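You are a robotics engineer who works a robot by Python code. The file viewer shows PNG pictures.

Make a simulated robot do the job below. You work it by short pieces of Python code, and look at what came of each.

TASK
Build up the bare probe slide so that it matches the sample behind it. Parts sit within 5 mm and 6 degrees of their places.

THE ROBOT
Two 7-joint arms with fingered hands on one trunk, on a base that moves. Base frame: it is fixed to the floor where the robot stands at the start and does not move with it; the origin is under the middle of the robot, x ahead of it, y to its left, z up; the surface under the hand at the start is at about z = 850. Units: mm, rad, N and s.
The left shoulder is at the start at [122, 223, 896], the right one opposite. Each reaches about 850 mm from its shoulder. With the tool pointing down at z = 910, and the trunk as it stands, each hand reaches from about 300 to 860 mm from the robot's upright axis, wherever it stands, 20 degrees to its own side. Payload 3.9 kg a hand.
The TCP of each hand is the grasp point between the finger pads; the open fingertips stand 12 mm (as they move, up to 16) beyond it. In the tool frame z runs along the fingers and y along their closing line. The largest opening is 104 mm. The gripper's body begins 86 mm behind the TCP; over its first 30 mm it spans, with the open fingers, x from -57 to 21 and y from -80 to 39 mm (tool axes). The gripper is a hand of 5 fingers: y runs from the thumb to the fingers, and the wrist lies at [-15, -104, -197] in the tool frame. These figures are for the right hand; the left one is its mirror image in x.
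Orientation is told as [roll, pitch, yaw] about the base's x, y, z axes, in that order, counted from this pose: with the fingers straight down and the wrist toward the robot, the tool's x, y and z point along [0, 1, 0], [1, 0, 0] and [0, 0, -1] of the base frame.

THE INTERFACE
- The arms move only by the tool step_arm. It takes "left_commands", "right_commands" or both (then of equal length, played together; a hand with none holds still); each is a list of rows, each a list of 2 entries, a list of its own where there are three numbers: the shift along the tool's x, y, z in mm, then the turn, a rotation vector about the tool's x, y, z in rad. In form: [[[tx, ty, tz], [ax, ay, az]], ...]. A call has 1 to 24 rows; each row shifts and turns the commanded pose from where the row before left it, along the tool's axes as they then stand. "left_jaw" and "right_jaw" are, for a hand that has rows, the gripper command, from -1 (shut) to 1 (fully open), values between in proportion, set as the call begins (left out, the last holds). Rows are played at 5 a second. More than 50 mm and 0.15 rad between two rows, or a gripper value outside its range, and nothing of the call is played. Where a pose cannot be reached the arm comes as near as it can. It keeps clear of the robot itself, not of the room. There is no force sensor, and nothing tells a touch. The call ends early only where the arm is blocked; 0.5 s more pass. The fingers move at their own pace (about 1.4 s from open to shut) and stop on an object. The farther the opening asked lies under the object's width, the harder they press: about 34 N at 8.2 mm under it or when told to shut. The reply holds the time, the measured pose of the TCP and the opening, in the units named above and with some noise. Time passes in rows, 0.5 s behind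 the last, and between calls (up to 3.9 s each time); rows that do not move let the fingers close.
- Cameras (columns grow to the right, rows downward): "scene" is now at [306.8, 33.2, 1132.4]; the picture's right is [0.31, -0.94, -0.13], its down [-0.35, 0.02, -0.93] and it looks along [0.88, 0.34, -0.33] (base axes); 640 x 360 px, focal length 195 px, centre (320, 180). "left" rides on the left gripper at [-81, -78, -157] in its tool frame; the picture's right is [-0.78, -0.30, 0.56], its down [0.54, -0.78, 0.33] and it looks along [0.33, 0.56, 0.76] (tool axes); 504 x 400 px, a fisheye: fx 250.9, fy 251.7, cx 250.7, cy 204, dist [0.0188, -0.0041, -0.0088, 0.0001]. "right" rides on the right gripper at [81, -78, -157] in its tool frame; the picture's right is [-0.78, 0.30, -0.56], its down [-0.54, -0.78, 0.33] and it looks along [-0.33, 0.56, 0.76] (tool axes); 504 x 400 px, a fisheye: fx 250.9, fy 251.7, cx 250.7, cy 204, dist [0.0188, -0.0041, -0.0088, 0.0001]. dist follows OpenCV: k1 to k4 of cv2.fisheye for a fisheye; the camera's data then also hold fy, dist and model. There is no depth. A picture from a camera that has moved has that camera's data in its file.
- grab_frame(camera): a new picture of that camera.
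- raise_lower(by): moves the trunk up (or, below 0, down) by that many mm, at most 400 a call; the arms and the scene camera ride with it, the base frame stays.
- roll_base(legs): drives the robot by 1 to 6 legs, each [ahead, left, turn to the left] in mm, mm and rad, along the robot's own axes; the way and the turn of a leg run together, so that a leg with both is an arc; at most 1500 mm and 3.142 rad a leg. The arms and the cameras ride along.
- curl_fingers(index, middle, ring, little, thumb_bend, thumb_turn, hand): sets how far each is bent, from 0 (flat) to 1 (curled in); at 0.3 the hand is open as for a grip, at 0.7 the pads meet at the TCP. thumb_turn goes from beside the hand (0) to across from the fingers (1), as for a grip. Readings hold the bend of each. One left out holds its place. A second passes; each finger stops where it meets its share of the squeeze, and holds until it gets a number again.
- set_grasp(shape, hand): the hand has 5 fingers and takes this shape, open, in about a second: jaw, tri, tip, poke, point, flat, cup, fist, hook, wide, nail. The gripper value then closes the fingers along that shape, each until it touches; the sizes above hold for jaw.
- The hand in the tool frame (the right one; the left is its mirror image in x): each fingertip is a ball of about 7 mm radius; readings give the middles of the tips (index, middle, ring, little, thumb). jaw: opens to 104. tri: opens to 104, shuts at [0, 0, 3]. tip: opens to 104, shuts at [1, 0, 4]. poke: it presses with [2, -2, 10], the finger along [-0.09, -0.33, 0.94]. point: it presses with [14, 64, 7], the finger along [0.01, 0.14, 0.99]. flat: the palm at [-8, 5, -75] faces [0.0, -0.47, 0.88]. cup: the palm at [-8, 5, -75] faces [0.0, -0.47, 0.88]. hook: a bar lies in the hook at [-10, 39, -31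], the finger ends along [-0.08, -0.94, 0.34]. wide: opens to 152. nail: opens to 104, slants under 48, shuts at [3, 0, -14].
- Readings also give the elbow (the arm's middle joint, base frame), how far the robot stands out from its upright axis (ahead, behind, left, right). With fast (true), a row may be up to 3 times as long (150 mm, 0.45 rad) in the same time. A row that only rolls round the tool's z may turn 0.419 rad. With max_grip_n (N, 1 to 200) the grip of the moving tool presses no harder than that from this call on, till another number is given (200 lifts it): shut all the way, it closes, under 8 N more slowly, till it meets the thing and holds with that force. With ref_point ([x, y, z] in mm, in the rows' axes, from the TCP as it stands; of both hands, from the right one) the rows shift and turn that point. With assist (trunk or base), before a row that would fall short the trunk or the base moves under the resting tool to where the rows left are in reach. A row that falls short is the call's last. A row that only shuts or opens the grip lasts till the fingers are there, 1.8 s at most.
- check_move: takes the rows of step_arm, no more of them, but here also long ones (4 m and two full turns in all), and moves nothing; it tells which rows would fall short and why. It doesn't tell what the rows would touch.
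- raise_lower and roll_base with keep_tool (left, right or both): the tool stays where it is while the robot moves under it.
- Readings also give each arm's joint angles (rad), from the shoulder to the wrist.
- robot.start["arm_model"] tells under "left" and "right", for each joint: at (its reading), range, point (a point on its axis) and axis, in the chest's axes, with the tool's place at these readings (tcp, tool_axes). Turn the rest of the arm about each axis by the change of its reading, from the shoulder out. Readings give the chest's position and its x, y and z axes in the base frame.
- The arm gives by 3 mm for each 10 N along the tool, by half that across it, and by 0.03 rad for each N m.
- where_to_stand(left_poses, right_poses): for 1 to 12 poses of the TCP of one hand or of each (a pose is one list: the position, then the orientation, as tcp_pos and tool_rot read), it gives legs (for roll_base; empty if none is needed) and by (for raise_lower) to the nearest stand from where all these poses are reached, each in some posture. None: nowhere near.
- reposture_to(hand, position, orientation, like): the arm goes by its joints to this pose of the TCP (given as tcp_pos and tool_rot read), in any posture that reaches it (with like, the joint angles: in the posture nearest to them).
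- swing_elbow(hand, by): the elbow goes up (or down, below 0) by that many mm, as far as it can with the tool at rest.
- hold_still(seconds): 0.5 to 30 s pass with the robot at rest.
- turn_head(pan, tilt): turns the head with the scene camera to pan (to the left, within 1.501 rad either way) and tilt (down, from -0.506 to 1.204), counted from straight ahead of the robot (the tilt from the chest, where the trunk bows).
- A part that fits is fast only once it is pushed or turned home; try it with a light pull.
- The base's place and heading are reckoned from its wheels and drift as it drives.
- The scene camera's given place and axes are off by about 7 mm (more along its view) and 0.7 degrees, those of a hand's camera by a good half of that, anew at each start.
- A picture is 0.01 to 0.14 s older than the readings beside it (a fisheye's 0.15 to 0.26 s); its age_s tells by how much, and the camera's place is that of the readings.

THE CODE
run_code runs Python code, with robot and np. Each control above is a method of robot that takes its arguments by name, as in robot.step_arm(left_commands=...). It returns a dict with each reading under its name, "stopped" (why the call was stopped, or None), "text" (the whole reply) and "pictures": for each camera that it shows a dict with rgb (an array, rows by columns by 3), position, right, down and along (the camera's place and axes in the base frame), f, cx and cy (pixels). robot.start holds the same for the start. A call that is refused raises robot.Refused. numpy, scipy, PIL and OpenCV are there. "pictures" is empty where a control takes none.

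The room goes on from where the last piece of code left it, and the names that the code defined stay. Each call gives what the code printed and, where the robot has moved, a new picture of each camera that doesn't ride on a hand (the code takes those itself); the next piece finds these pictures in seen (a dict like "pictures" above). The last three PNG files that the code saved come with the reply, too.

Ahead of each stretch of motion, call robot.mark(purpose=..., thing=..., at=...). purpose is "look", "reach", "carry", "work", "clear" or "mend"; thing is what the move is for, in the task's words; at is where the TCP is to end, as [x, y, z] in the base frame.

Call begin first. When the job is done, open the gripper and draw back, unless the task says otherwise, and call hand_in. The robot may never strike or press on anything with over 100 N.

Request:
begin()

```text
The code runs in /workdir/runs/start0.
t: 0.0
left_tcp_pos: [514.1, 237.1, 1202.7]
left_tool_rot: [-0.002, -0.002, -0.001]
left_width: 103.7
left_shape: jaw
left_bend: [0.3, 0.3, 0.3, 0.3, 0.3, 0.97]
left_fingertips: [[-6.3, 58.4, 3.9], [11.1, 58.4, 3.8], [27.2, 60.3, 0.3], [42.5, 55.9, -19.8], [0.1, -59.5, 1.8]]
left_joint angles: [2.965, 0.494, -1.391, 0.941, 1.621, -2.014, 0.485]
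left_elbow: [281.5, 358.6, 1144.4]
right_tcp_pos: [586.6, -145.4, 1180.4]
right_tool_rot: [-0.001, 0.001, -0.001]
right_width: 104.0
right_shape: jaw
right_bend: [0.3, 0.3, 0.3, 0.3, 0.3, 0.97]
right_fingertips: [[5.9, 57.9, 2.8], [-11.0, 58.7, 4.2], [-28.1, 59.4, 0.3], [-42.8, 57.2, -20.0], [-0.3, -59.7, 2.4]]
right_joint angles: [2.808, 0.222, -1.241, 0.714, -1.738, 1.944, -2.651]
right_elbow: [335.8, -278.2, 1139.6]
trunk travel left (down, up): [-50.0, 341.0]
robot x, y, heading: [1.5, 0.8, 0.0]
stands out: [663.0, 457.0, 431.0, 351.0]
chest position: [88.8, 0.6, 910.3]
chest axes: [[0.9159, -0.0002, -0.4014], [0.0, 1.0, -0.0005], [0.4014, 0.0005, 0.9159]]
head pan, tilt: [0.344, -0.052]
at 0 s; pictures: scene
```

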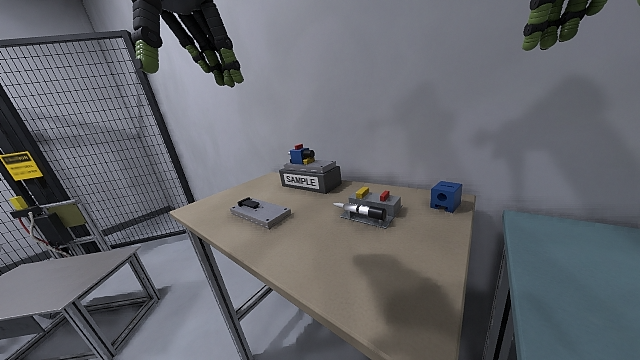

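```python
from PIL import Image
import cv2, json
print(robot.start.keys())
print(robot.start['arm_model'])
for c in ['scene','left','right']:
    r=robot.grab_frame(camera=c)
    p=r['pictures'][c]
    print(c,{k:v for k,v in p.items() if k!='rgb'})
    im=Image.fromarray(p['rgb'])
    if c=='scene':
        im.crop((200,120,490,260)).resize((1450,700),Image.LANCZOS).save('scene0.png')
    else:
        im.resize((1008,800),Image.LANCZOS).save(c+'0.png')
print(r['text'])
```

```text
dict_keys(['stopped', 'text', 't', 'left_tcp_pos', 'left_tool_rot', 'left_width', 'left_shape', 'left_bend', 'left_fingertips', 'left_joint angles', 'left_elbow', 'right_tcp_pos', 'right_tool_rot', 'right_width', 'right_shape', 'right_bend', 'right_fingertips', 'right_joint angles', 'right_elbow', 'trunk travel left (down, up)', 'robot x, y, heading', 'stands out', 'chest position', 'chest axes', 'head pan, tilt', 'pictures', 'arm_model'])
{'left': {'at': [2.96462, 0.49358, -1.39173, 0.94091, 1.62176, -2.01376, 0.48503], 'range': [[-1.15192, 2.96706], [-0.40143, 2.56563], [-2.56563, 2.56563], [0.03491, 2.51327], [-2.86234, 2.86234], [-2.00713, 2.00713], [-3.00197, 3.00197]], 'point': [[36.7, 153.1, -0.2], [36.7, 222.6, -0.2], [51.7, 269.1, 85.1], [84.6, 360.3, 293.9], [89.5, 337.4, 389.8], [92.1, 250.7, 576.3], [140.2, 250.6, 549.6]], 'axis': [[0.0002, -1.0, -0.0005], [-0.985, -0.0003, 0.1727], [-0.152, -0.4734, -0.8676], [0.9838, -0.1566, -0.0869], [-0.013, 0.4217, -0.9067], [-0.2286, -0.884, -0.4078], [-0.874, 0.0018, 0.486]], 'slides': [False, False, False, False, False, False, False], 'tcp': [267.6, 235.4, 438.3], 'tool_axes': [[0.0023, 1.0, 0.0005], [0.9141, -0.0023, 0.4055], [0.4055, -0.0005, -0.9141]]}, 'right': {'at': [2.80823, 0.22131, -1.24128, 0.71384, -1.73782, 1.94412, -2.65028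], 'range': [[-1.15192, 2.96706], [-0.40143, 2.56563], [-2.56563, 2.56563], [0.03491, 2.51327], [-2.86234, 2.86234], [-2.00713, 2.00713], [-3.00197, 3.00197]], 'point': [[36.8, -154.0, -0.3], [36.8, -223.5, -0.4], [67.9, -245.1, 90.3], [135.6, -277.1, 308.0], [151.3, -251.6, 402.1], [168.3, -161.5, 586.2], [216.3, -161.5, 559.4]], 'axis': [[0.0002, -1.0, -0.0005], [0.9461, 0.0004, -0.3239], [0.3161, -0.2199, 0.9229], [-0.9181, -0.316, 0.2391], [0.0824, 0.438, 0.8952], [-0.2295, 0.8825, -0.4106], [0.873, 0.0, -0.4878]], 'slides': [False, False, False, False, False, False, False], 'tcp': [343.4, -146.4, 447.9], 'tool_axes': [[0.0007, 1.0, 0.0014], [0.9149, -0.0012, 0.4036], [0.4036, 0.001, -0.9149]]}}
scene {'position': array([ 306.8,   33.2, 1132.4]), 'right': array([ 0.3081, -0.9418, -0.1345]), 'down': array([-0.355 ,  0.0174, -0.9347]), 'along': array([ 0.8826,  0.3357, -0.329 ]), 'f': 195.3, 'cx': 320.0, 'cy': 180.0, 'age_s': 0.027}
left {'position': array([ 433.6,  154.3, 1359.3]), 'right': array([-0.2972, -0.7769, -0.5551]), 'down': array([-0.7756,  0.5355, -0.3341]), 'along': array([ 0.5568,  0.3313, -0.7617]), 'f': 250.9, 'cx': 250.7, 'cy': 204.0, 'fy': 251.7, 'dist': array([ 0.0188, -0.0041, -0.0088,  0.0001]), 'model': 'fisheye', 'age_s': 0.174}
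right {'position': array([ 508.8,  -64. , 1339. ]), 'right': array([ 0.2945, -0.7765,  0.557 ]), 'down': array([-0.778 , -0.5333, -0.3321]), 'along': array([ 0.5549, -0.3355, -0.7613]), 'f': 250.9, 'cx': 250.7, 'cy': 204.0, 'fy': 251.7, 'dist': array([ 0.0188, -0.0041, -0.0088,  0.0001]), 'model': 'fisheye', 'age_s': 0.217}
taken
at 0 s; pictures: scene0.png, left0.png, right0.png
```

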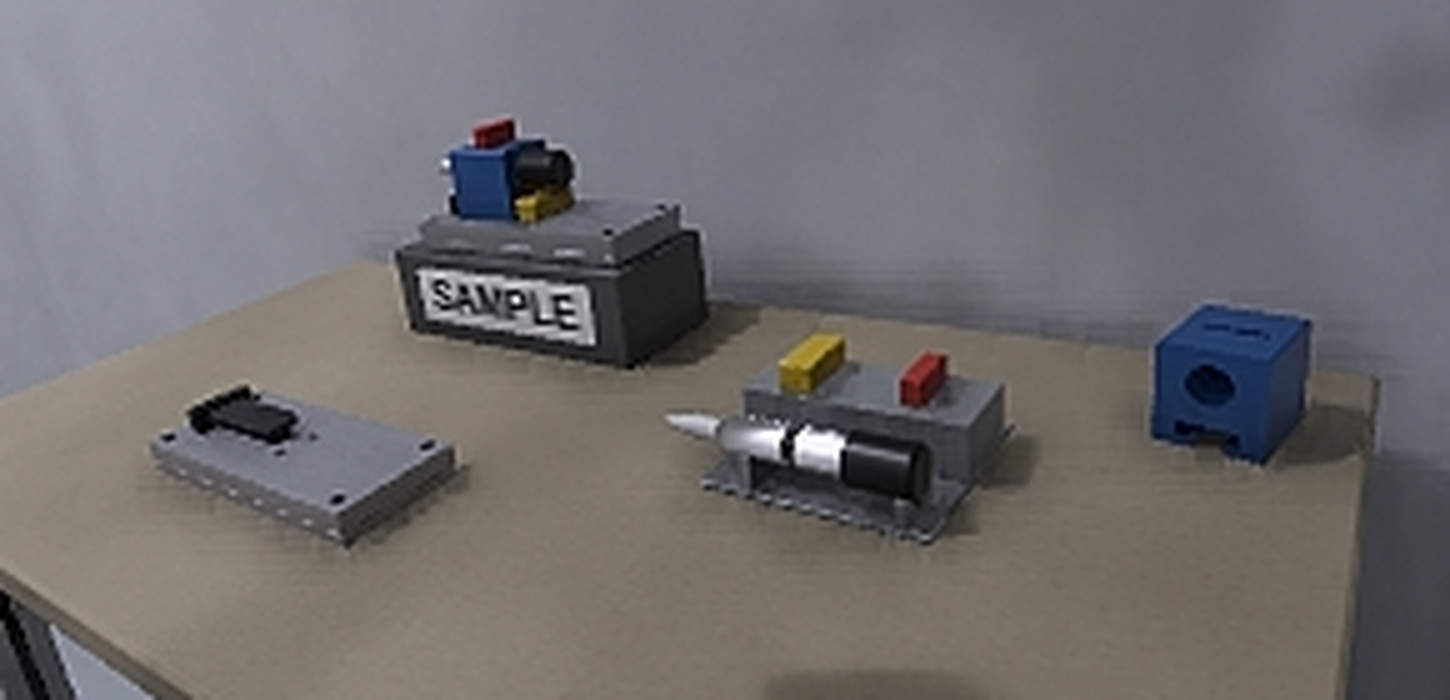

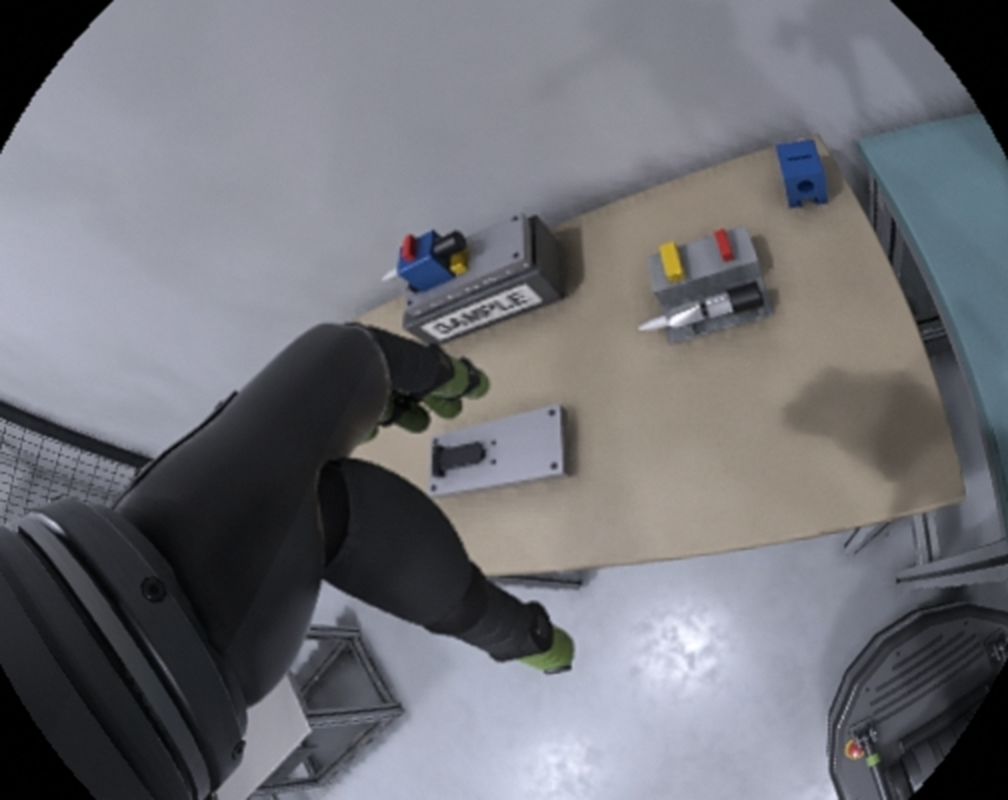

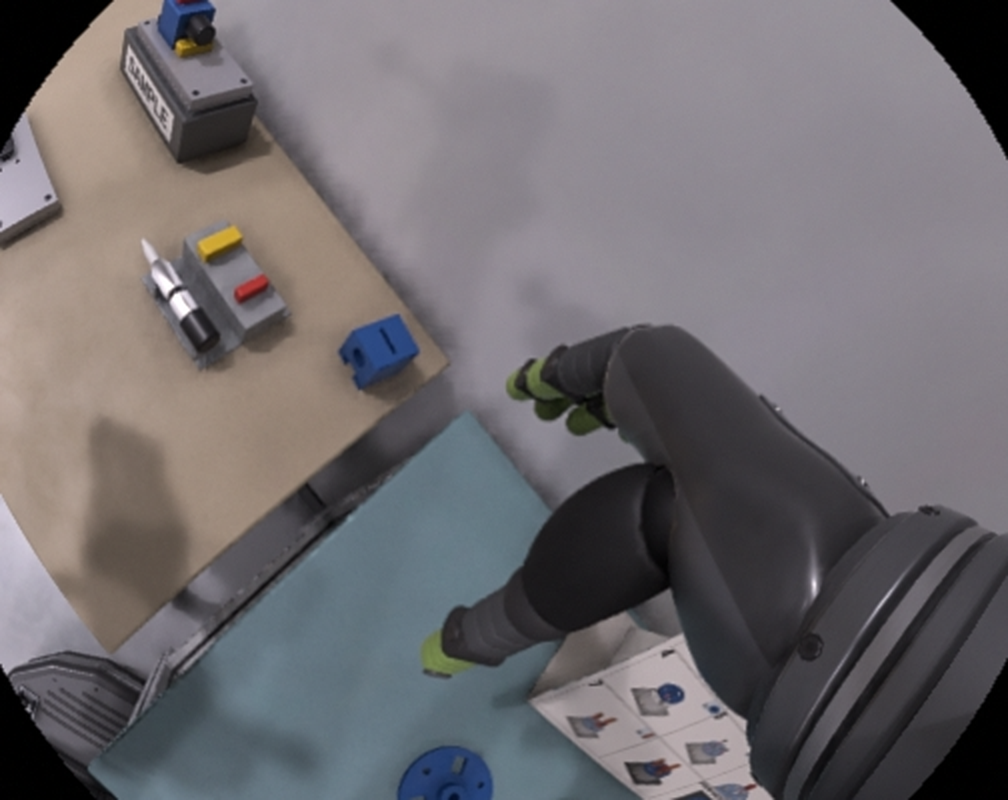

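```python
from scipy.spatial.transform import Rotation as Rot
from scipy.optimize import least_squares
from PIL import ImageDraw
np.set_printoptions(precision=2,suppress=True,linewidth=150)
P={}
def grab(c,name=None,n=1):
    ims=[]
    for i in range(n):
        r=robot.grab_frame(camera=c); p=r['pictures'][c]; ims.append(p['rgb'].astype(float))
    p=dict(p); p['rgb']=np.clip(np.mean(ims,0)+.5,0,255).astype(np.uint8)
    p['r']={k:v for k,v in r.items() if k not in('pictures','text')}
    if name: P[name]=p
    return p
def ray(p,u,v):
    if p.get('model')=='fisheye':
        x=(u-p['cx'])/p['f']; y=(v-p['cy'])/p['fy']; td=np.hypot(x,y); k=p['dist']; th=td
        for i in range(20):
            th=td/(1+k[0]*th**2+k[1]*th**4+k[2]*th**6+k[3]*th**8)
        s=np.sin(th)/max(td,1e-9); d=np.array([x*s,y*s,np.cos(th)])
    else:
        d=np.array([(u-p['cx'])/p['f'],(v-p['cy'])/p['f'],1.]); d/=np.linalg.norm(d)
    d=d[0]*p['right']+d[1]*p['down']+d[2]*p['along']
    return np.array(p['position'],float),d/np.linalg.norm(d)
def proj(p,X):
    X=np.atleast_2d(np.array(X,float))-p['position']
    x=X@p['right'];y=X@p['down'];z=X@p['along']
    if p.get('model')=='fisheye':
        r=np.hypot(x,y); th=np.arctan2(r,z); k=p['dist']
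        td=th*(1+k[0]*th**2+k[1]*th**4+k[2]*th**6+k[3]*th**8)
        return np.stack([p['cx']+p['f']*td*x/np.maximum(r,1e-9),p['cy']+p['fy']*td*y/np.maximum(r,1e-9)],1)
    return np.stack([p['cx']+p['f']*x/z,p['cy']+p['f']*y/z],1)
def onz(p,u,v,z):
    o,d=ray(p,u,v); return o+d*(z-o[2])/d[2]
def tri(obs):
    A=np.zeros((3,3));b=np.zeros(3);rs=[]
    for p,u,v in obs:
        o,d=ray(p,u,v); M=np.eye(3)-np.outer(d,d); A+=M; b+=M@o; rs.append((o,M))
    X=np.linalg.solve(A,b)
    return X,np.array([np.linalg.norm(M@(X-o)) for o,M in rs])
def zoom(p,box,s,fn,pts=None,grid=10,gain=1.0,gamma=1.0,lines=None):
    x0,y0,x1,y1=box
    a=p['rgb'][y0:y1,x0:x1].astype(float)
    a=np.clip(255*(a*gain/255)**gamma,0,255).astype(np.uint8)
    im=Image.fromarray(a).resize(((x1-x0)*s,(y1-y0)*s),Image.BICUBIC)
    d=ImageDraw.Draw(im)
    if grid:
        for x in range((x0//grid+1)*grid,x1,grid):
            X=(x-x0+.5)*s; d.line([X,0,X,8],fill=(255,255,0)); d.text((X+2,8),str(x),fill=(255,255,0))
        for y in range((y0//grid+1)*grid,y1,grid):
            Y=(y-y0+.5)*s; d.line([0,Y,8,Y],fill=(255,255,0)); d.text((10,Y-5),str(y),fill=(255,255,0))
    if pts is not None:
        for u,v in proj(p,pts):
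            X=(u-x0+.5)*s;Y=(v-y0+.5)*s; d.ellipse([X-2,Y-2,X+2,Y+2],fill=(0,255,0))
    if lines is not None:
        for a_,b_ in lines:
            q=proj(p,np.linspace(a_,b_,8)); d.line([((u-x0+.5)*s,(v-y0+.5)*s) for u,v in q],fill=(0,255,0))
    if fn: im.save(fn)
    return im
for c in ['scene','left','right']: grab(c,c+'0',6)
zoom(P['scene0'],(220,135,350,235),10,'a.png',gamma=.8)
zoom(P['left0'],(185,95,305,255),8,'b.png',gamma=.8)
zoom(P['right0'],(50,0,220,205),6,'c.png',gamma=.8)
```

```text
at 0 s; pictures: a.png, b.png, c.png
```

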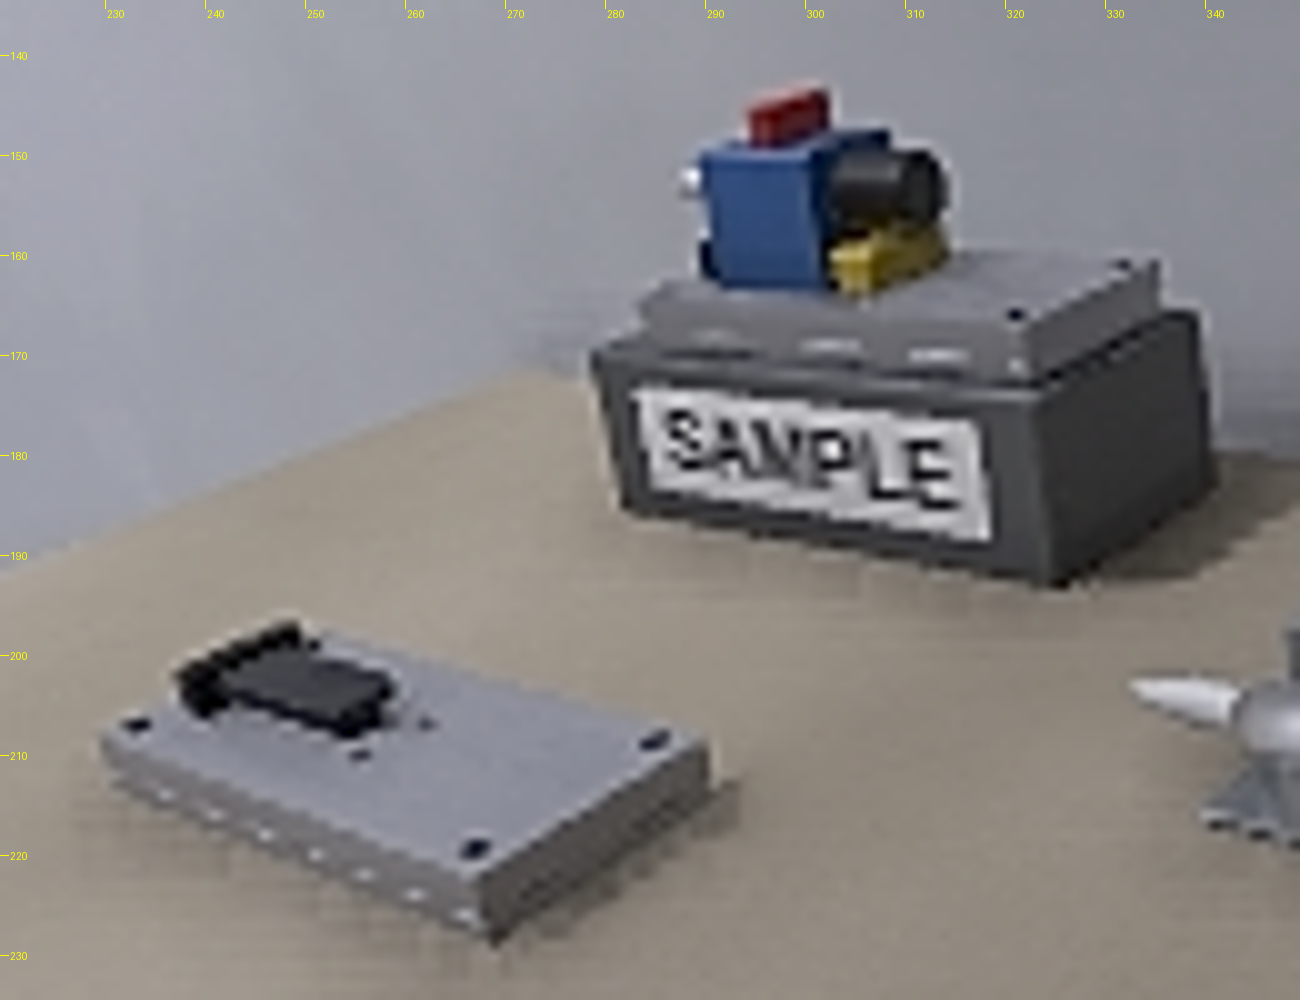

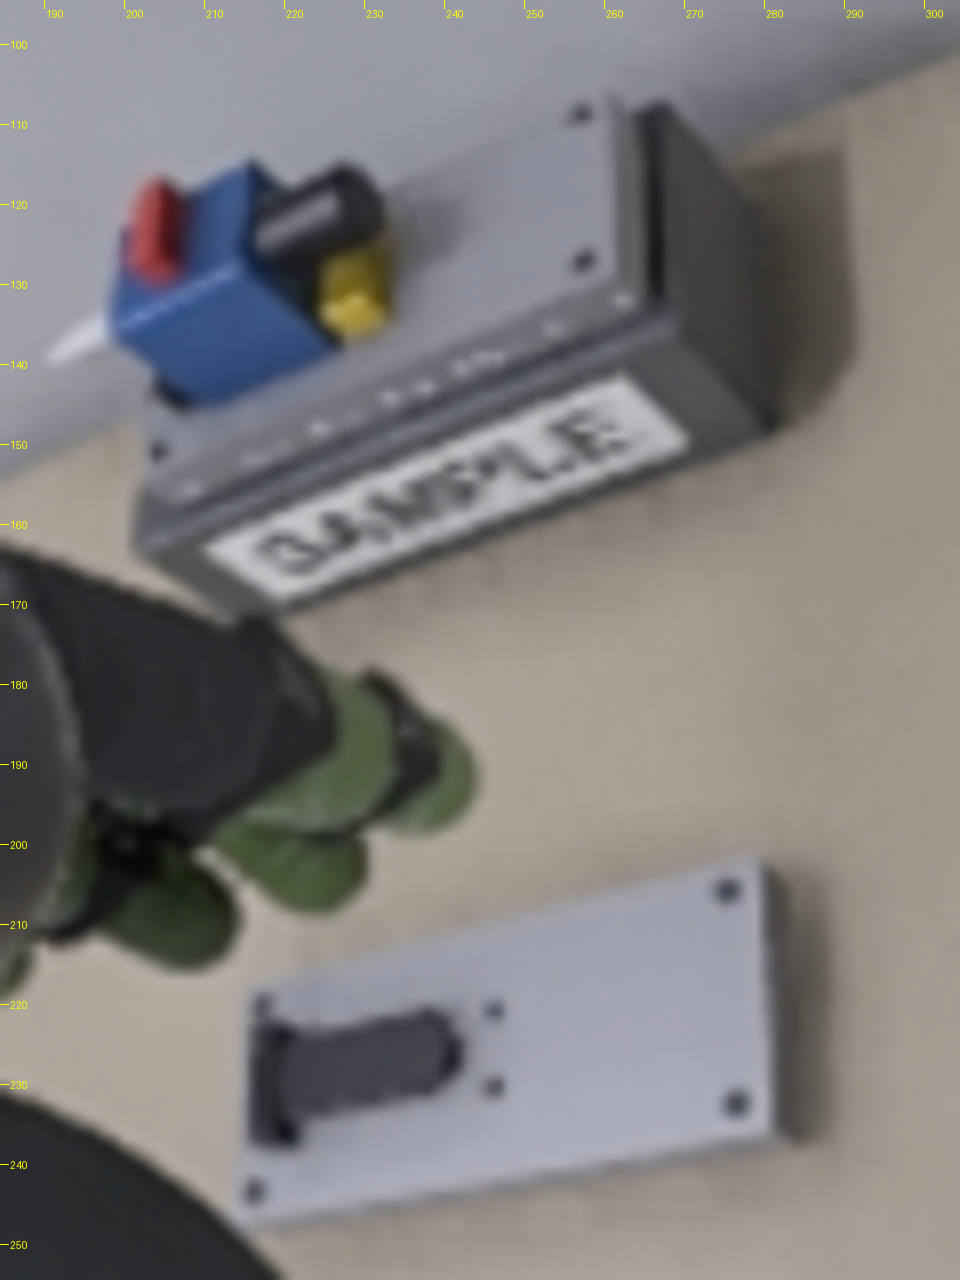

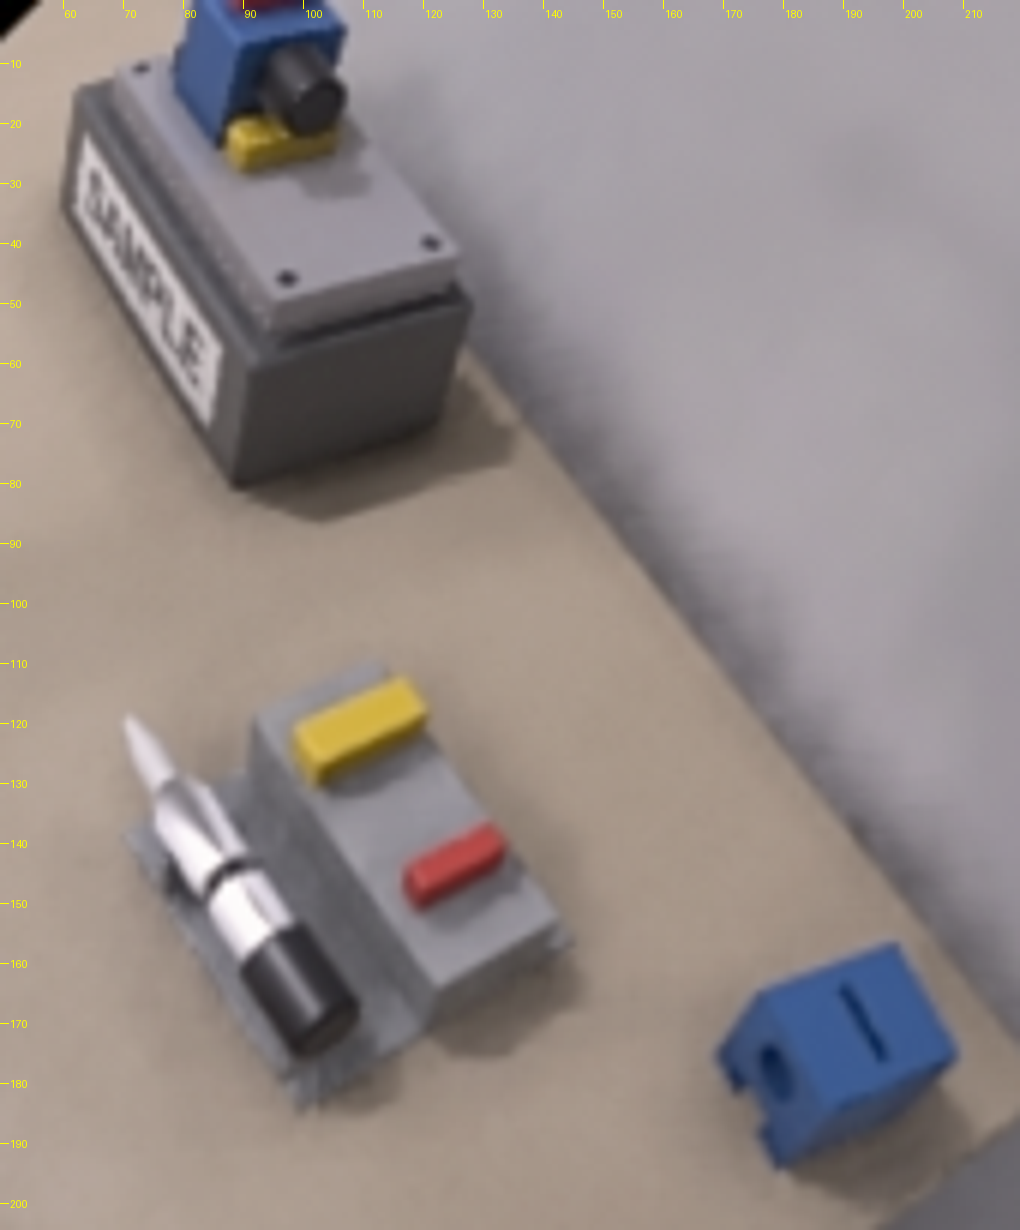

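```python
zoom(P['scene0'],(325,170,475,240),10,'a.png',gamma=.8)
zoom(P['left0'],(310,60,425,180),10,'b.png',gamma=.8)
zoom(P['right0'],(0,50,60,130),10,'c.png',gamma=.8)
```

```text
at 0 s; pictures: a.png, b.png, c.png
```

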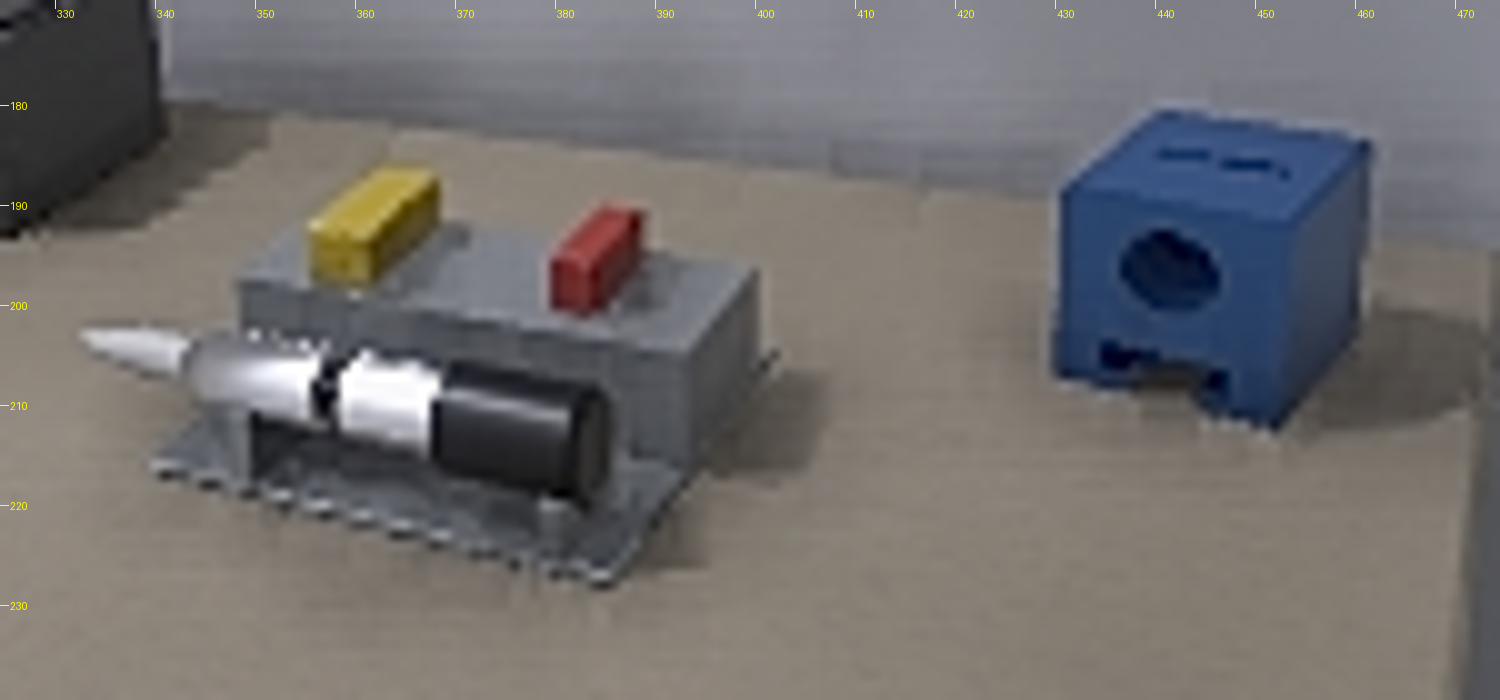

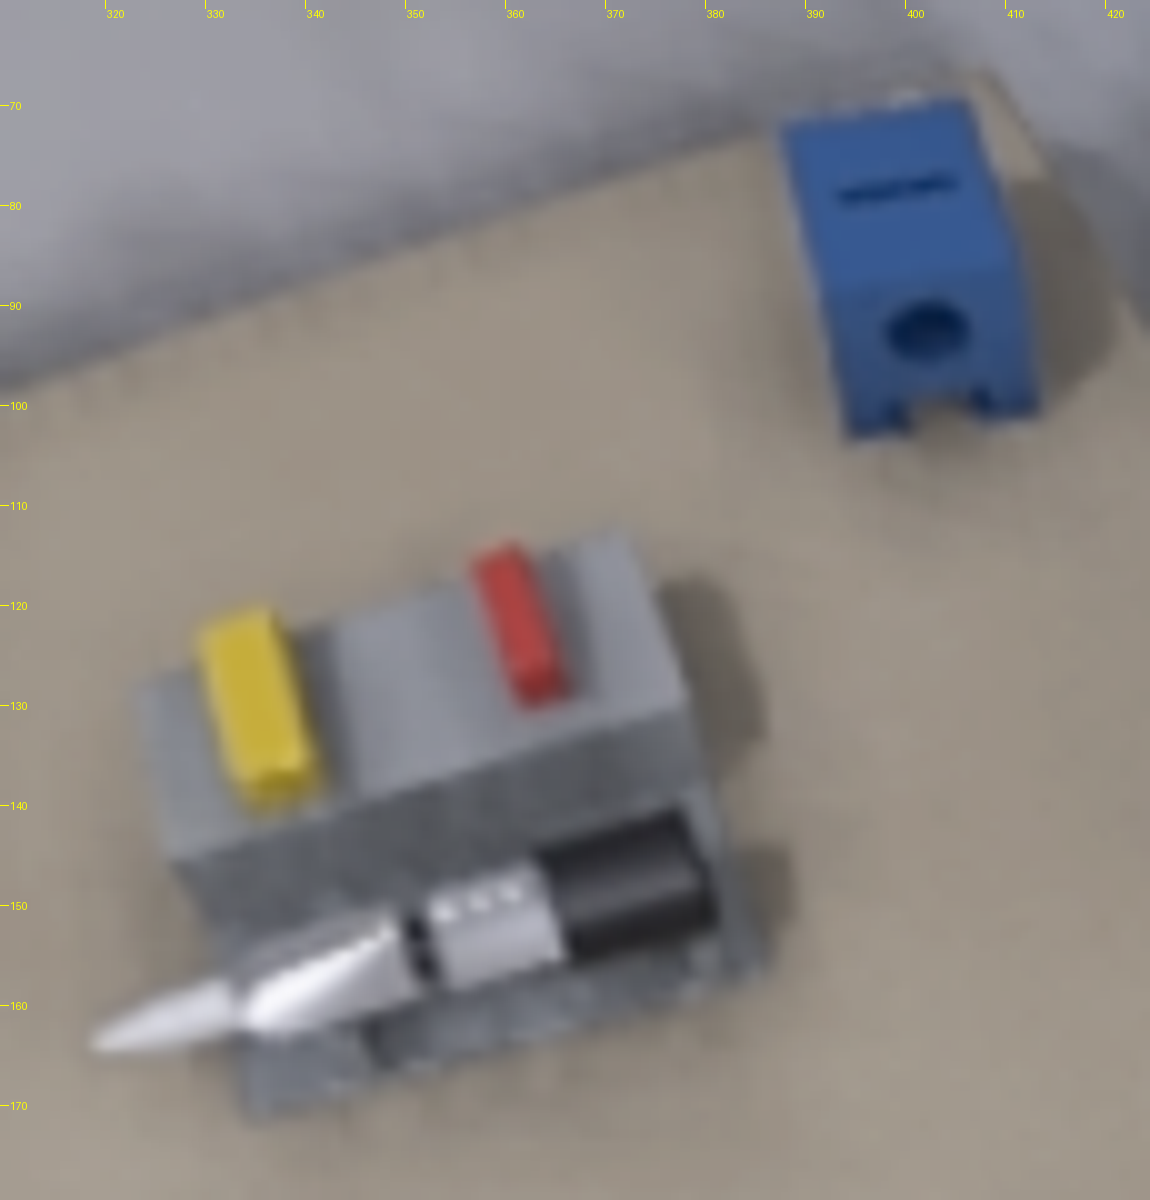

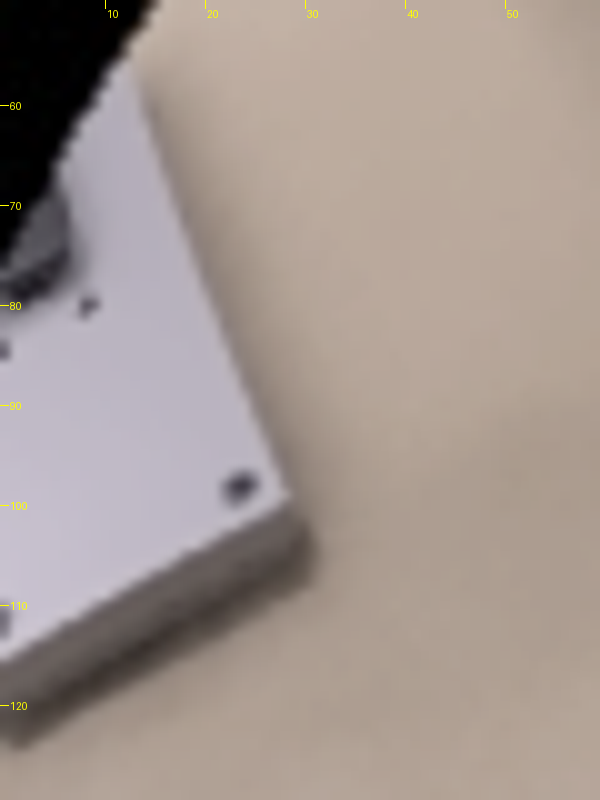

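```python
S,L,R_=P['scene0'],P['left0'],P['right0']
obs0={
'pFR':[(S,284.8,208.2),(L,275.3,205.7),(R_,23.4,98.2)],
'pNR':[(S,266.6,219.0),(L,276.5,232.4)],
'pNL':[(S,233,206.5),(L,216.2,243.3)],
'pFL':[(S,250.3,198.5),(L,217.2,220)],
'hF':[(S,261.8,206.5),(L,246.2,220.7),(R_,8.3,80)],
'hN':[(S,255,209.6),(L,246.1,230.3)],
'sNR':[(S,320.8,165.7),(L,257.3,127),(R_,97.3,45.8)],
'sFR':[(S,331.3,160.6),(L,257,108.5),(R_,121.2,40)],
'sNL':[(L,204.2,150.8),(R_,72.9,10.8)],
'tip':[(S,332.5,202.8),(L,318.5,164),(R_,70.8,118.5)],
'cNL':[(S,430.5,188.3),(L,391,89),(R_,176.2,164.5)],
'cNR':[(S,453.5,191.5),(L,411.3,86),(R_,186.5,184.5)],
'cFL':[(S,440,180.5),(L,387.3,71.5),(R_,198.7,156.5)],
'cFR':[(S,461.5,183.7),(L,406.3,69.3),(R_,209.2,175.3)],
'cbNR':[(S,452,212.5),(L,413.5,101),(R_,179,194.3)],
'cbNL':[(S,429.7,207),(L,394,103.7),(R_,168.5,175.3)],
'boxNR':[(S,324.7,193),(L,281.7,148),(R_,88.7,81)],
'rkNL':[(S,348.5,197.7),(L,326.3,145.3),(R_,91.3,119.3)],
'rkNR':[(S,393.3,204.5),(L,378.3,129.5),(R_,122,164.5)],
'yel':[(S,361.7,190),(L,335,129.5),(R_,109,119.5)],
'red':[(S,384,193),(L,361.2,120.5),(R_,125,142)],
}
for k,o in obs0.items(): print(k,*tri(o))
```

```text
pFR [726.8  303.12 895.34] [4.26 3.54 1.5 ]
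pNR [667.77 325.02 896.42] [3.3 3.3]
pNL [731.56 488.87 892.81] [4. 4.]
pFL [790.64 467.49 892.38] [4.91 4.91]
hF [739.04 387.23 891.87] [4.69 4.13 0.79]
hN [714.92 394.31 894.77] [3.85 3.85]
sNR [897.66 241.41 963.81] [6.09 4.63 1.86]
sFR [955.79 219.1  964.36] [7.64 5.57 2.6 ]
sNL [953.91 396.04 969.55] [0.85 0.85]
tip [750.81 171.06 902.34] [5.01 2.87 2.47]
cNL [787.6  -64.2  927.31] [6.66 2.75 4.62]
cNR [ 759.83 -102.31  931.77] [5.66 2.58 3.61]
cFL [834.3  -93.75 929.32] [7.24 3.75 4.58]
cFR [ 808.33 -132.    930.39] [6.97 3.06 4.25]
cbNR [ 761.59 -104.33  879.23] [6.07 2.86 3.44]
cbNL [787.15 -64.04 877.75] [6.06 2.45 4.17]
boxNR [873.81 230.63 876.2 ] [7.73 6.13 2.22]
rkNL [775.41 133.23 906.63] [4.48 3.87 2.32]
rkNR [729.71  21.42 912.09] [4.86 2.3  3.61]
yel [785.91  97.82 924.08] [5.13 3.12 2.31]
red [763.95  41.06 925.85] [5.62 3.41 2.62]
at 0 s; pictures: none, as the robot has not moved
```

```python
# quick bundle adjustment with camera priors
def adj(p,d):
    q=dict(p); Rm=np.stack([p['right'],p['down'],p['along']],1)
    U,_,Vt=np.linalg.svd(Rm); Rm=U@Vt
    Rn=Rm@Rot.from_rotvec(d[3:6]).as_matrix()
    q['position']=p['position']+Rm@d[:3]; q['right'],q['down'],q['along']=Rn.T
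    return q
keys=list(obs0); cams=[S,L,R_]
X0=np.array([tri(obs0[k])[0] for k in keys])
def res(x):
    cs=[adj(c,x[6*i:6*i+6]) for i,c in enumerate(cams)]; X=x[18:].reshape(-1,3); r=[]
    for k,Xk in zip(keys,X):
        for p,u,v in obs0[k]:
            i=[id(c) for c in cams].index(id(p)); r+=list((proj(cs[i],Xk)[0]-[u,v])/0.4)
    for i,s in enumerate([1,.55,.55]): r+=list(x[6*i:6*i+3]/(4.5*s))+list(x[6*i+3:6*i+6]/(0.008*s))
    D=dict(zip(keys,X))
    for g in (['pFR','pNR','pNL','pFL','hF','hN'],['sNR','sFR','sNL'],['cNL','cNR','cFL','cFR'],['cbNR','cbNL','boxNR'],['rkNL','rkNR']):
        z=np.array([D[k][2] for k in g]); r+=list((z-z.mean())/0.3)
    return np.array(r)
sol=least_squares(res,np.r_[np.zeros(18),X0.ravel()],loss='soft_l1',x_scale='jac')
print(sol.x[:18].reshape(3,6)*[1,1,1,57.3,57.3,57.3])
D0=dict(zip(keys,sol.x[18:].reshape(-1,3)))
S1,L1,R1=[adj(c,sol.x[6*i:6*i+6]) for i,c in enumerate(cams)]
e=D0['pNL']+D0['pFL']-D0['pNR']-D0['pFR']; ang=np.arctan2(e[1],e[0]); print('rail yaw',np.degrees(ang))
U=np.array([np.cos(ang),np.sin(ang),0]); V=np.array([np.sin(ang),-np.cos(ang),0]); Z=np.array([0,0,1.])
def vu(X): return np.array([X@V,X@U,X[2]])
for k in keys: print(k,D0[k],vu(D0[k]))
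zt=D0['cbNR'][2]
for n,p,u,v in [('front L',S1,169,212),('front',S1,370,359),('front R',L1,482,249),('front R',R1,55,326),('back R',L1,409,67),('back R',R1,224,182),('back L',S1,274,171),('blue tbl',R1,233,206)]:
    X=onz(p,u,v,zt); print(n,X,vu(X))
print('slot',[vu(onz(R1,u,v,D0['cNL'][2])) for u,v in [(190.3,163.5),(196.5,176)]],[vu(onz(L1,u,v,D0['cNL'][2])) for u,v in [(393.3,79.2),(405,77.5)]])
print('groove',vu(tri([(S1,357,208.3),(L1,351.5,154.8),(R1,86.8,145.8)])[0]),'cap start',vu(tri([(S1,368.5,211),(L1,364.5,151),(R1,94,157.3)])[0]),'cap end',vu(tri([(S1,384,214),(L1,379.7,147),(R1,104.5,171)])[0]))
```

```text
[[ 0.52  0.71 -3.73  0.52  0.73  0.3 ]
 [ 0.63 -0.09 -0.02 -0.07  0.04 -0.01]
 [-0.36 -1.52  0.01  0.06  0.02 -0.06]]
rail yaw 68.91135670203337
pFR [725.15 298.6  900.09] [569.14 539.52 900.09]
pNR [667.21 320.55 900.09] [507.19 539.15 900.09]
pNL [728.62 479.68 900.07] [507.23 709.72 900.07]
pFL [786.56 457.97 900.06] [569.1  710.31 900.06]
hF [735.31 379.45 900.03] [549.53 618.61 900.03]
hN [713.25 387.98 900.08] [525.88 618.63 900.08]
sNR [891.8  235.62 970.14] [747.29 540.72 970.14]
sFR [949.66 213.42 970.17] [809.26 540.82 970.17]
sNL [952.63 395.53 970.17] [746.51 711.81 970.17]
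tip [749.16 167.79 906.35] [638.61 426.1  906.35]
cNL [784.69 -66.17 931.22] [755.94 220.6  931.22]
cNR [ 760.42 -105.32  931.38] [747.38 175.34 931.38]
cFL [832.82 -96.22 931.3 ] [811.67 209.88 931.3 ]
cFR [ 807.83 -134.78  931.32] [802.21 164.92 931.32]
cbNR [ 760.96 -106.73  880.44] [748.4  174.22 880.44]
cbNL [785.51 -66.31 880.42] [756.76 220.77 880.42]
boxNR [871.19 226.25 880.49] [731.44 524.56 880.49]
rkNL [771.59 129.58 912.87] [673.29 398.53 912.87]
rkNR [729.6   19.12 912.96] [673.86 280.36 912.96]
yel [783.94  94.93 927.75] [697.28 370.65 927.75]
red [762.56  38.61 928.75] [697.6  310.4  928.75]
front L [714.68 751.93 880.44] [396.26 958.72 880.44]
front [437.53  53.2  880.44] [389.08 207.06 880.44]
front R [422.41 -15.4  880.44] [399.66 137.62 880.44]
front R [424.72 -19.63 880.44] [403.34 134.51 880.44]
back R [ 853.46 -180.97  880.44] [861.41 138.23 880.44]
back R [ 853.53 -181.95  880.44] [861.83 137.34 880.44]
back L [1157.68  588.36  880.44] [868.45 965.5  880.44]
blue tbl [ 812.12 -225.67  880.44] [838.93  81.65 880.44]
slot [array([783.81, 206.27, 931.22]), array([777.02, 178.47, 931.22])] [array([782.93, 205.8 , 931.22]), array([777.71, 178.29, 931.22])]
groove [636.75 351.95 907.35] cap start [636.98 323.16 906.74] cap end [639.2  289.07 905.04]
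at 0 s; pictures: none, as the robot has not moved
```

```python
import time
R0=np.array([[0,1,0],[1,0,0],[0,0,-1.]]).T
def Rof(rpy): return Rot.from_euler('xyz',rpy).as_matrix()@R0
def rpyof(Rm): return Rot.from_matrix(Rm@R0.T).as_euler('xyz')
AM=robot.start['arm_model']
def fk(side,q):
    m=AM[side]; Rm=np.eye(3); t=np.zeros(3); pts=[]
    for i in range(7):
        a=np.array(m['axis'][i]);a=a/np.linalg.norm(a);p=np.array(m['point'][i])
        pts.append(Rm@p+t)
        Ri=Rot.from_rotvec(a*(q[i]-m['at'][i])).as_matrix()
        t=Rm@(p-Ri@p)+t; Rm=Rm@Ri
    return Rm@np.array(m['tcp'])+t, Rm@np.array(m['tool_axes']).T, np.array(pts)
def ik(side,pos,Rt,cp,cR,q0=None):
    m=AM[side]; rg=np.array(m['range']); mid=rg.mean(1); half=(rg[:,1]-rg[:,0])/2
    pc=cR.T@(pos-cp); Rc=cR.T@Rt
    def f(q):
        p,Rm,_=fk(side,q)
        return np.r_[(p-pc),200*Rot.from_matrix(Rc.T@Rm).as_rotvec(),1.0*((q-mid)/half)**3]
    q0=np.clip(m['at'] if q0 is None else q0,rg[:,0]+.05,rg[:,1]-.05)
    s=least_squares(f,q0,bounds=(rg[:,0],rg[:,1]),max_nfev=80)
    return s.x,np.linalg.norm(s.fun[:6]),np.min(np.minimum(s.x-rg[:,0],rg[:,1]-s.x)),cR@fk(side,s.x)[2][3]+cp
yawT=ang-np.pi/2
def W(v,u,z): return v*V+u*U+z*Z
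need=[(779,193,915,79),(779,193,990,79),(538,590,935,0),(538,655,1000,0),(697,371,922,0),(538,619,907,0),(638,305,907,0),(698,310,990,0)]
poses=[list(W(v,u,z))+[0,0,yawT+np.radians(y)] for v,u,z,y in need]
print(robot.where_to_stand(right_poses=[[float(a) for a in p] for p in poses])['text'])
for z in (150,250,350):
    print(z,[onz(L1,u,v,z)[:2] for u,v in [(415,370),(425,330),(450,308),(480,302)]])
for v0,u0 in [(50,480),(100,480),(100,540),(130,540)]:
  for dz,pitch,cx in [(150,.3,60),(300,.15,30)]:
    cR=Rot.from_euler('xyz',[0,pitch,yawT]).as_matrix(); cp=W(v0+cx,u0,910+dz)
    out=[ik('right',np.array(p[:3]),Rof(p[3:]),cp,cR) for p in poses]
    print(v0,u0,dz,[(round(o[1],1),round(o[2],2)) for o in out])
```

```text
legs: [[300.0, 300.0, 0.0]]
by: 100.0
150 [array([ 92.91, 237.15]), array([243.75, 129.6 ]), array([270.62, -11.75]), array([ 210.65, -148.87])]
250 [array([121.08, 230.25]), array([259.44, 131.6 ]), array([284.09,   1.94]), array([ 229.08, -123.84])]
350 [array([149.25, 223.36]), array([275.14, 133.59]), array([297.56,  15.63]), array([247.51, -98.81])]
50 480 150 [(np.float64(156.1), np.float64(0.0)), (np.float64(170.9), np.float64(0.0)), (np.float64(0.0), np.float64(0.4)), (np.float64(0.0), np.float64(0.21)), (np.float64(0.0), np.float64(0.73)), (np.float64(0.0), np.float64(0.31)), (np.float64(0.0), np.float64(0.59)), (np.float64(0.0), np.float64(0.66))]
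50 480 300 [(np.float64(47.9), np.float64(0.0)), (np.float64(50.4), np.float64(0.0)), (np.float64(0.0), np.float64(0.37)), (np.float64(0.0), np.float64(0.19)), (np.float64(0.0), np.float64(0.66)), (np.float64(0.0), np.float64(0.28)), (np.float64(0.0), np.float64(0.53)), (np.float64(0.0), np.float64(0.79))]
100 480 150 [(np.float64(146.9), np.float64(0.0)), (np.float64(162.1), np.float64(0.0)), (np.float64(0.0), np.float64(0.38)), (np.float64(0.0), np.float64(0.21)), (np.float64(0.0), np.float64(0.66)), (np.float64(0.0), np.float64(0.28)), (np.float64(0.0), np.float64(0.4)), (np.float64(0.0), np.float64(0.6))]
100 480 300 [(np.float64(32.2), np.float64(0.0)), (np.float64(137.3), np.float64(0.0)), (np.float64(0.0), np.float64(0.33)), (np.float64(0.0), np.float64(0.17)), (np.float64(0.0), np.float64(0.58)), (np.float64(0.0), np.float64(0.25)), (np.float64(0.0), np.float64(0.45)), (np.float64(0.0), np.float64(0.72))]
100 540 150 [(np.float64(163.4), np.float64(0.0)), (np.float64(178.6), np.float64(0.0)), (np.float64(0.0), np.float64(0.46)), (np.float64(0.0), np.float64(0.39)), (np.float64(0.0), np.float64(0.64)), (np.float64(0.0), np.float64(0.45)), (np.float64(0.0), np.float64(0.4)), (np.float64(0.0), np.float64(0.61))]
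100 540 300 [(np.float64(35.5), np.float64(0.0)), (np.float64(151.6), np.float64(0.0)), (np.float64(0.0), np.float64(0.5)), (np.float64(0.0), np.float64(0.34)), (np.float64(0.0), np.float64(0.57)), (np.float64(0.0), np.float64(0.41)), (np.float64(0.0), np.float64(0.48)), (np.float64(0.0), np.float64(0.73))]
130 540 150 [(np.float64(160.0), np.float64(0.0)), (np.float64(175.1), np.float64(0.0)), (np.float64(0.0), np.float64(0.39)), (np.float64(0.0), np.float64(0.37)), (np.float64(0.0), np.float64(0.52)), (np.float64(0.0), np.float64(0.43)), (np.float64(0.0), np.float64(0.29)), (np.float64(0.0), np.float64(0.57))]
130 540 300 [(np.float64(31.3), np.float64(0.0)), (np.float64(147.2), np.float64(0.0)), (np.float64(0.0), np.float64(0.45)), (np.float64(0.0), np.float64(0.31)), (np.float64(0.0), np.float64(0.53)), (np.float64(0.0), np.float64(0.38)), (np.float64(0.0), np.float64(0.43)), (np.float64(0.0), np.float64(0.61))]
at 0 s; pictures: scene
```

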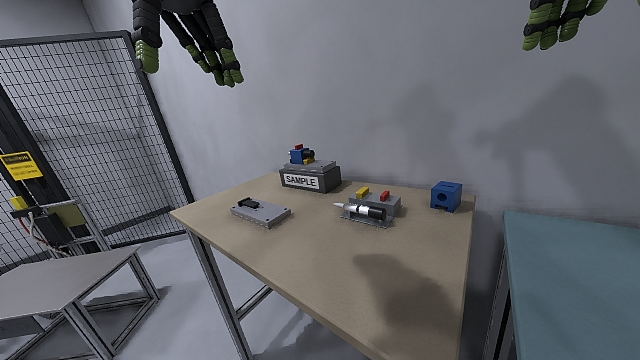

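```python
rng=np.random.default_rng(0)
def ikall(side,pos,Rt,cp,cR,n=14):
    rg=np.array(AM[side]['range']); out=[]
    for i in range(n):
        q,e,mg,el=ik(side,pos,Rt,cp,cR,rng.uniform(rg[:,0],rg[:,1]))
        if e<1 and not any(np.abs(q-o[0]).max()<.3 for o in out): out.append((q,mg,el))
    return out
v0,u0,dz,pitch,cx=100,480,200,.25,55
cR=Rot.from_euler('xyz',[0,pitch,yawT]).as_matrix(); cp=W(v0+cx,u0,910+dz)
for i in (0,2,4):
    p=poses[i]; print(need[i])
    for q,mg,el in ikall('right',np.array(p[:3]),Rof(p[3:]),cp,cR,20): print('  ',q,round(mg,2),vu(el))
for y in range(-100,101,20):
    q,e,mg,el=ik('right',W(700,300,930),Rof([0,0,yawT+np.radians(y)]),cp,cR); print(y,q,round(e,1),vu(el))
```

```text
(779, 193, 915, 79)
   [ 1.86  0.61 -1.63  0.68 -0.9   1.42  1.79] 0.59 [ 470.8    85.92 1110.1 ]
   [ 1.94 -0.03  1.9   0.68 -1.31 -1.74 -1.97] 0.27 [ 516.72  246.29 1135.7 ]
   [-1.15  2.57  1.08  0.68 -0.52  1.33  1.69] 0.0 [ 472.21   92.84 1141.61]
   [ 1.7   0.58 -1.13  0.68  1.84 -1.55 -1.29] 0.46 [ 473.2    91.69 1074.55]
   [ 1.98 -0.01  2.02  0.68  1.7   1.69  1.16] 0.31 [ 515.25  242.   1146.24]
(538, 590, 935, 0)
   [ 2.22 -0.05 -1.78  1.89 -1.87  1.46 -1.16] 0.35 [ 492.46  292.27 1224.23]
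   [ 2.16 -0.04 -1.74  1.89  1.24 -1.52  1.96] 0.36 [ 499.19  288.84 1207.43]
(697, 371, 922, 0)
   [ 1.93  0.63 -1.66  1.84 -2.1   1.32 -1.84] 0.68 [ 466.13   80.84 1131.03]
   [ 1.86  0.63 -1.56  1.84  1.   -1.37  1.27] 0.63 [ 467.2    80.24 1111.91]
   [-0.97  2.57  1.17  1.84  1.15 -1.12  1.41] 0.0 [ 460.25   93.46 1192.66]
   [ 1.08  0.14 -0.45  1.84  0.22 -1.94  0.51] 0.07 [443.   218.84 894.24]
   [ 1.25  0.38 -0.75  1.84  0.54 -1.82  0.82] 0.19 [458.54 146.19 946.5 ]
   [-0.97  2.57  1.17  1.84 -1.99  1.12 -1.73] 0.0 [ 460.22   93.46 1192.74]
-100 [ 2.2   0.22 -2.15  1.25 -1.38  1.82 -0.55] 0.0 [ 495.1   201.24 1209.76]
-80 [ 2.22  0.31 -2.1   1.45 -1.57  1.72 -0.74] 0.0 [ 486.78  172.68 1214.35]
-60 [ 2.2   0.43 -2.02  1.63 -1.77  1.64 -0.97] 0.0 [ 477.06  136.6  1206.68]
-40 [ 2.14  0.57 -1.92  1.76 -1.95  1.55 -1.25] 0.0 [ 464.26   96.58 1185.64]
-20 [ 2.05  0.7  -1.78  1.85 -2.07  1.42 -1.59] 0.0 [ 447.22   59.59 1156.06]
0 [ 1.95  0.81 -1.66  1.87 -2.06  1.25 -1.99] 0.0 [ 428.39   32.28 1130.31]
20 [ 1.9   0.88 -1.6   1.83 -1.9   1.07 -2.45] 0.0 [ 413.98   16.77 1118.99]
40 [ 1.82  0.9  -1.49  1.72 -1.65  1.01 -2.99] 0.0 [ 410.94   13.27 1101.81]
60 [ 2.25  0.84 -2.09  1.84 -1.57  0.66 -3.  ] 54.0 [ 404.41   23.73 1188.96]
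80 [ 2.53  0.67 -2.57  1.95 -1.7   0.22 -3.  ] 99.9 [ 401.39   62.48 1260.66]
100 [ 2.49  0.67 -2.57  1.98 -2.    0.14 -3.  ] 140.4 [ 407.48   62.21 1251.96]
at 0 s; pictures: none, as the robot has not moved
```

```python
LOG=[]
def show(r,keys=('t','stopped','left_tcp_pos','left_tool_rot','right_tcp_pos','right_tool_rot','left_width','right_width','chest position')):
    print({k:r.get(k) for k in keys})
robot.mark(purpose='reach',thing='blue carriage',at=[796,-100,915])
r=robot.raise_lower(by=200,keep_tool='both')
print(r['text'])
```

```text
t: 3.6
left_tcp_pos: [513.4, 236.4, 1200.8]
left_tool_rot: [-0.002, 0.003, -0.002]
left_width: 103.7
left_shape: jaw
left_bend: [0.3, 0.3, 0.3, 0.3, 0.3, 0.97]
left_fingertips: [[-6.3, 58.4, 3.9], [11.1, 58.4, 3.8], [27.2, 60.3, 0.3], [42.5, 55.9, -19.8], [0.1, -59.5, 1.8]]
left_joint angles: [2.267, 0.833, -1.571, 1.623, 1.555, -1.552, 0.789]
left_elbow: [223.8, 450.4, 1265.8]
right_tcp_pos: [586.6, -145.7, 1179.3]
right_tool_rot: [-0.001, 0.003, -0.001]
right_width: 104.0
right_shape: jaw
right_bend: [0.3, 0.3, 0.3, 0.3, 0.3, 0.97]
right_fingertips: [[5.9, 57.9, 2.8], [-11.0, 58.7, 4.2], [-28.1, 59.4, 0.3], [-42.8, 57.2, -20.0], [-0.3, -59.7, 2.4]]
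right_joint angles: [2.037, 0.517, -1.386, 1.353, -1.798, 1.58, -2.325]
right_elbow: [301.0, -367.4, 1247.7]
trunk travel left (down, up): [-250.0, 141.0]
robot x, y, heading: [1.5, 0.8, 0.0]
stands out: [663.0, 394.0, 520.0, 441.0]
chest position: [-6.2, 0.7, 1133.5]
chest axes: [[0.9971, 0.0, -0.0761], [0.0, 1.0, -0.0005], [0.0761, 0.0005, 0.9971]]
head pan, tilt: [0.344, -0.052]
at 4 s; pictures: scene
```

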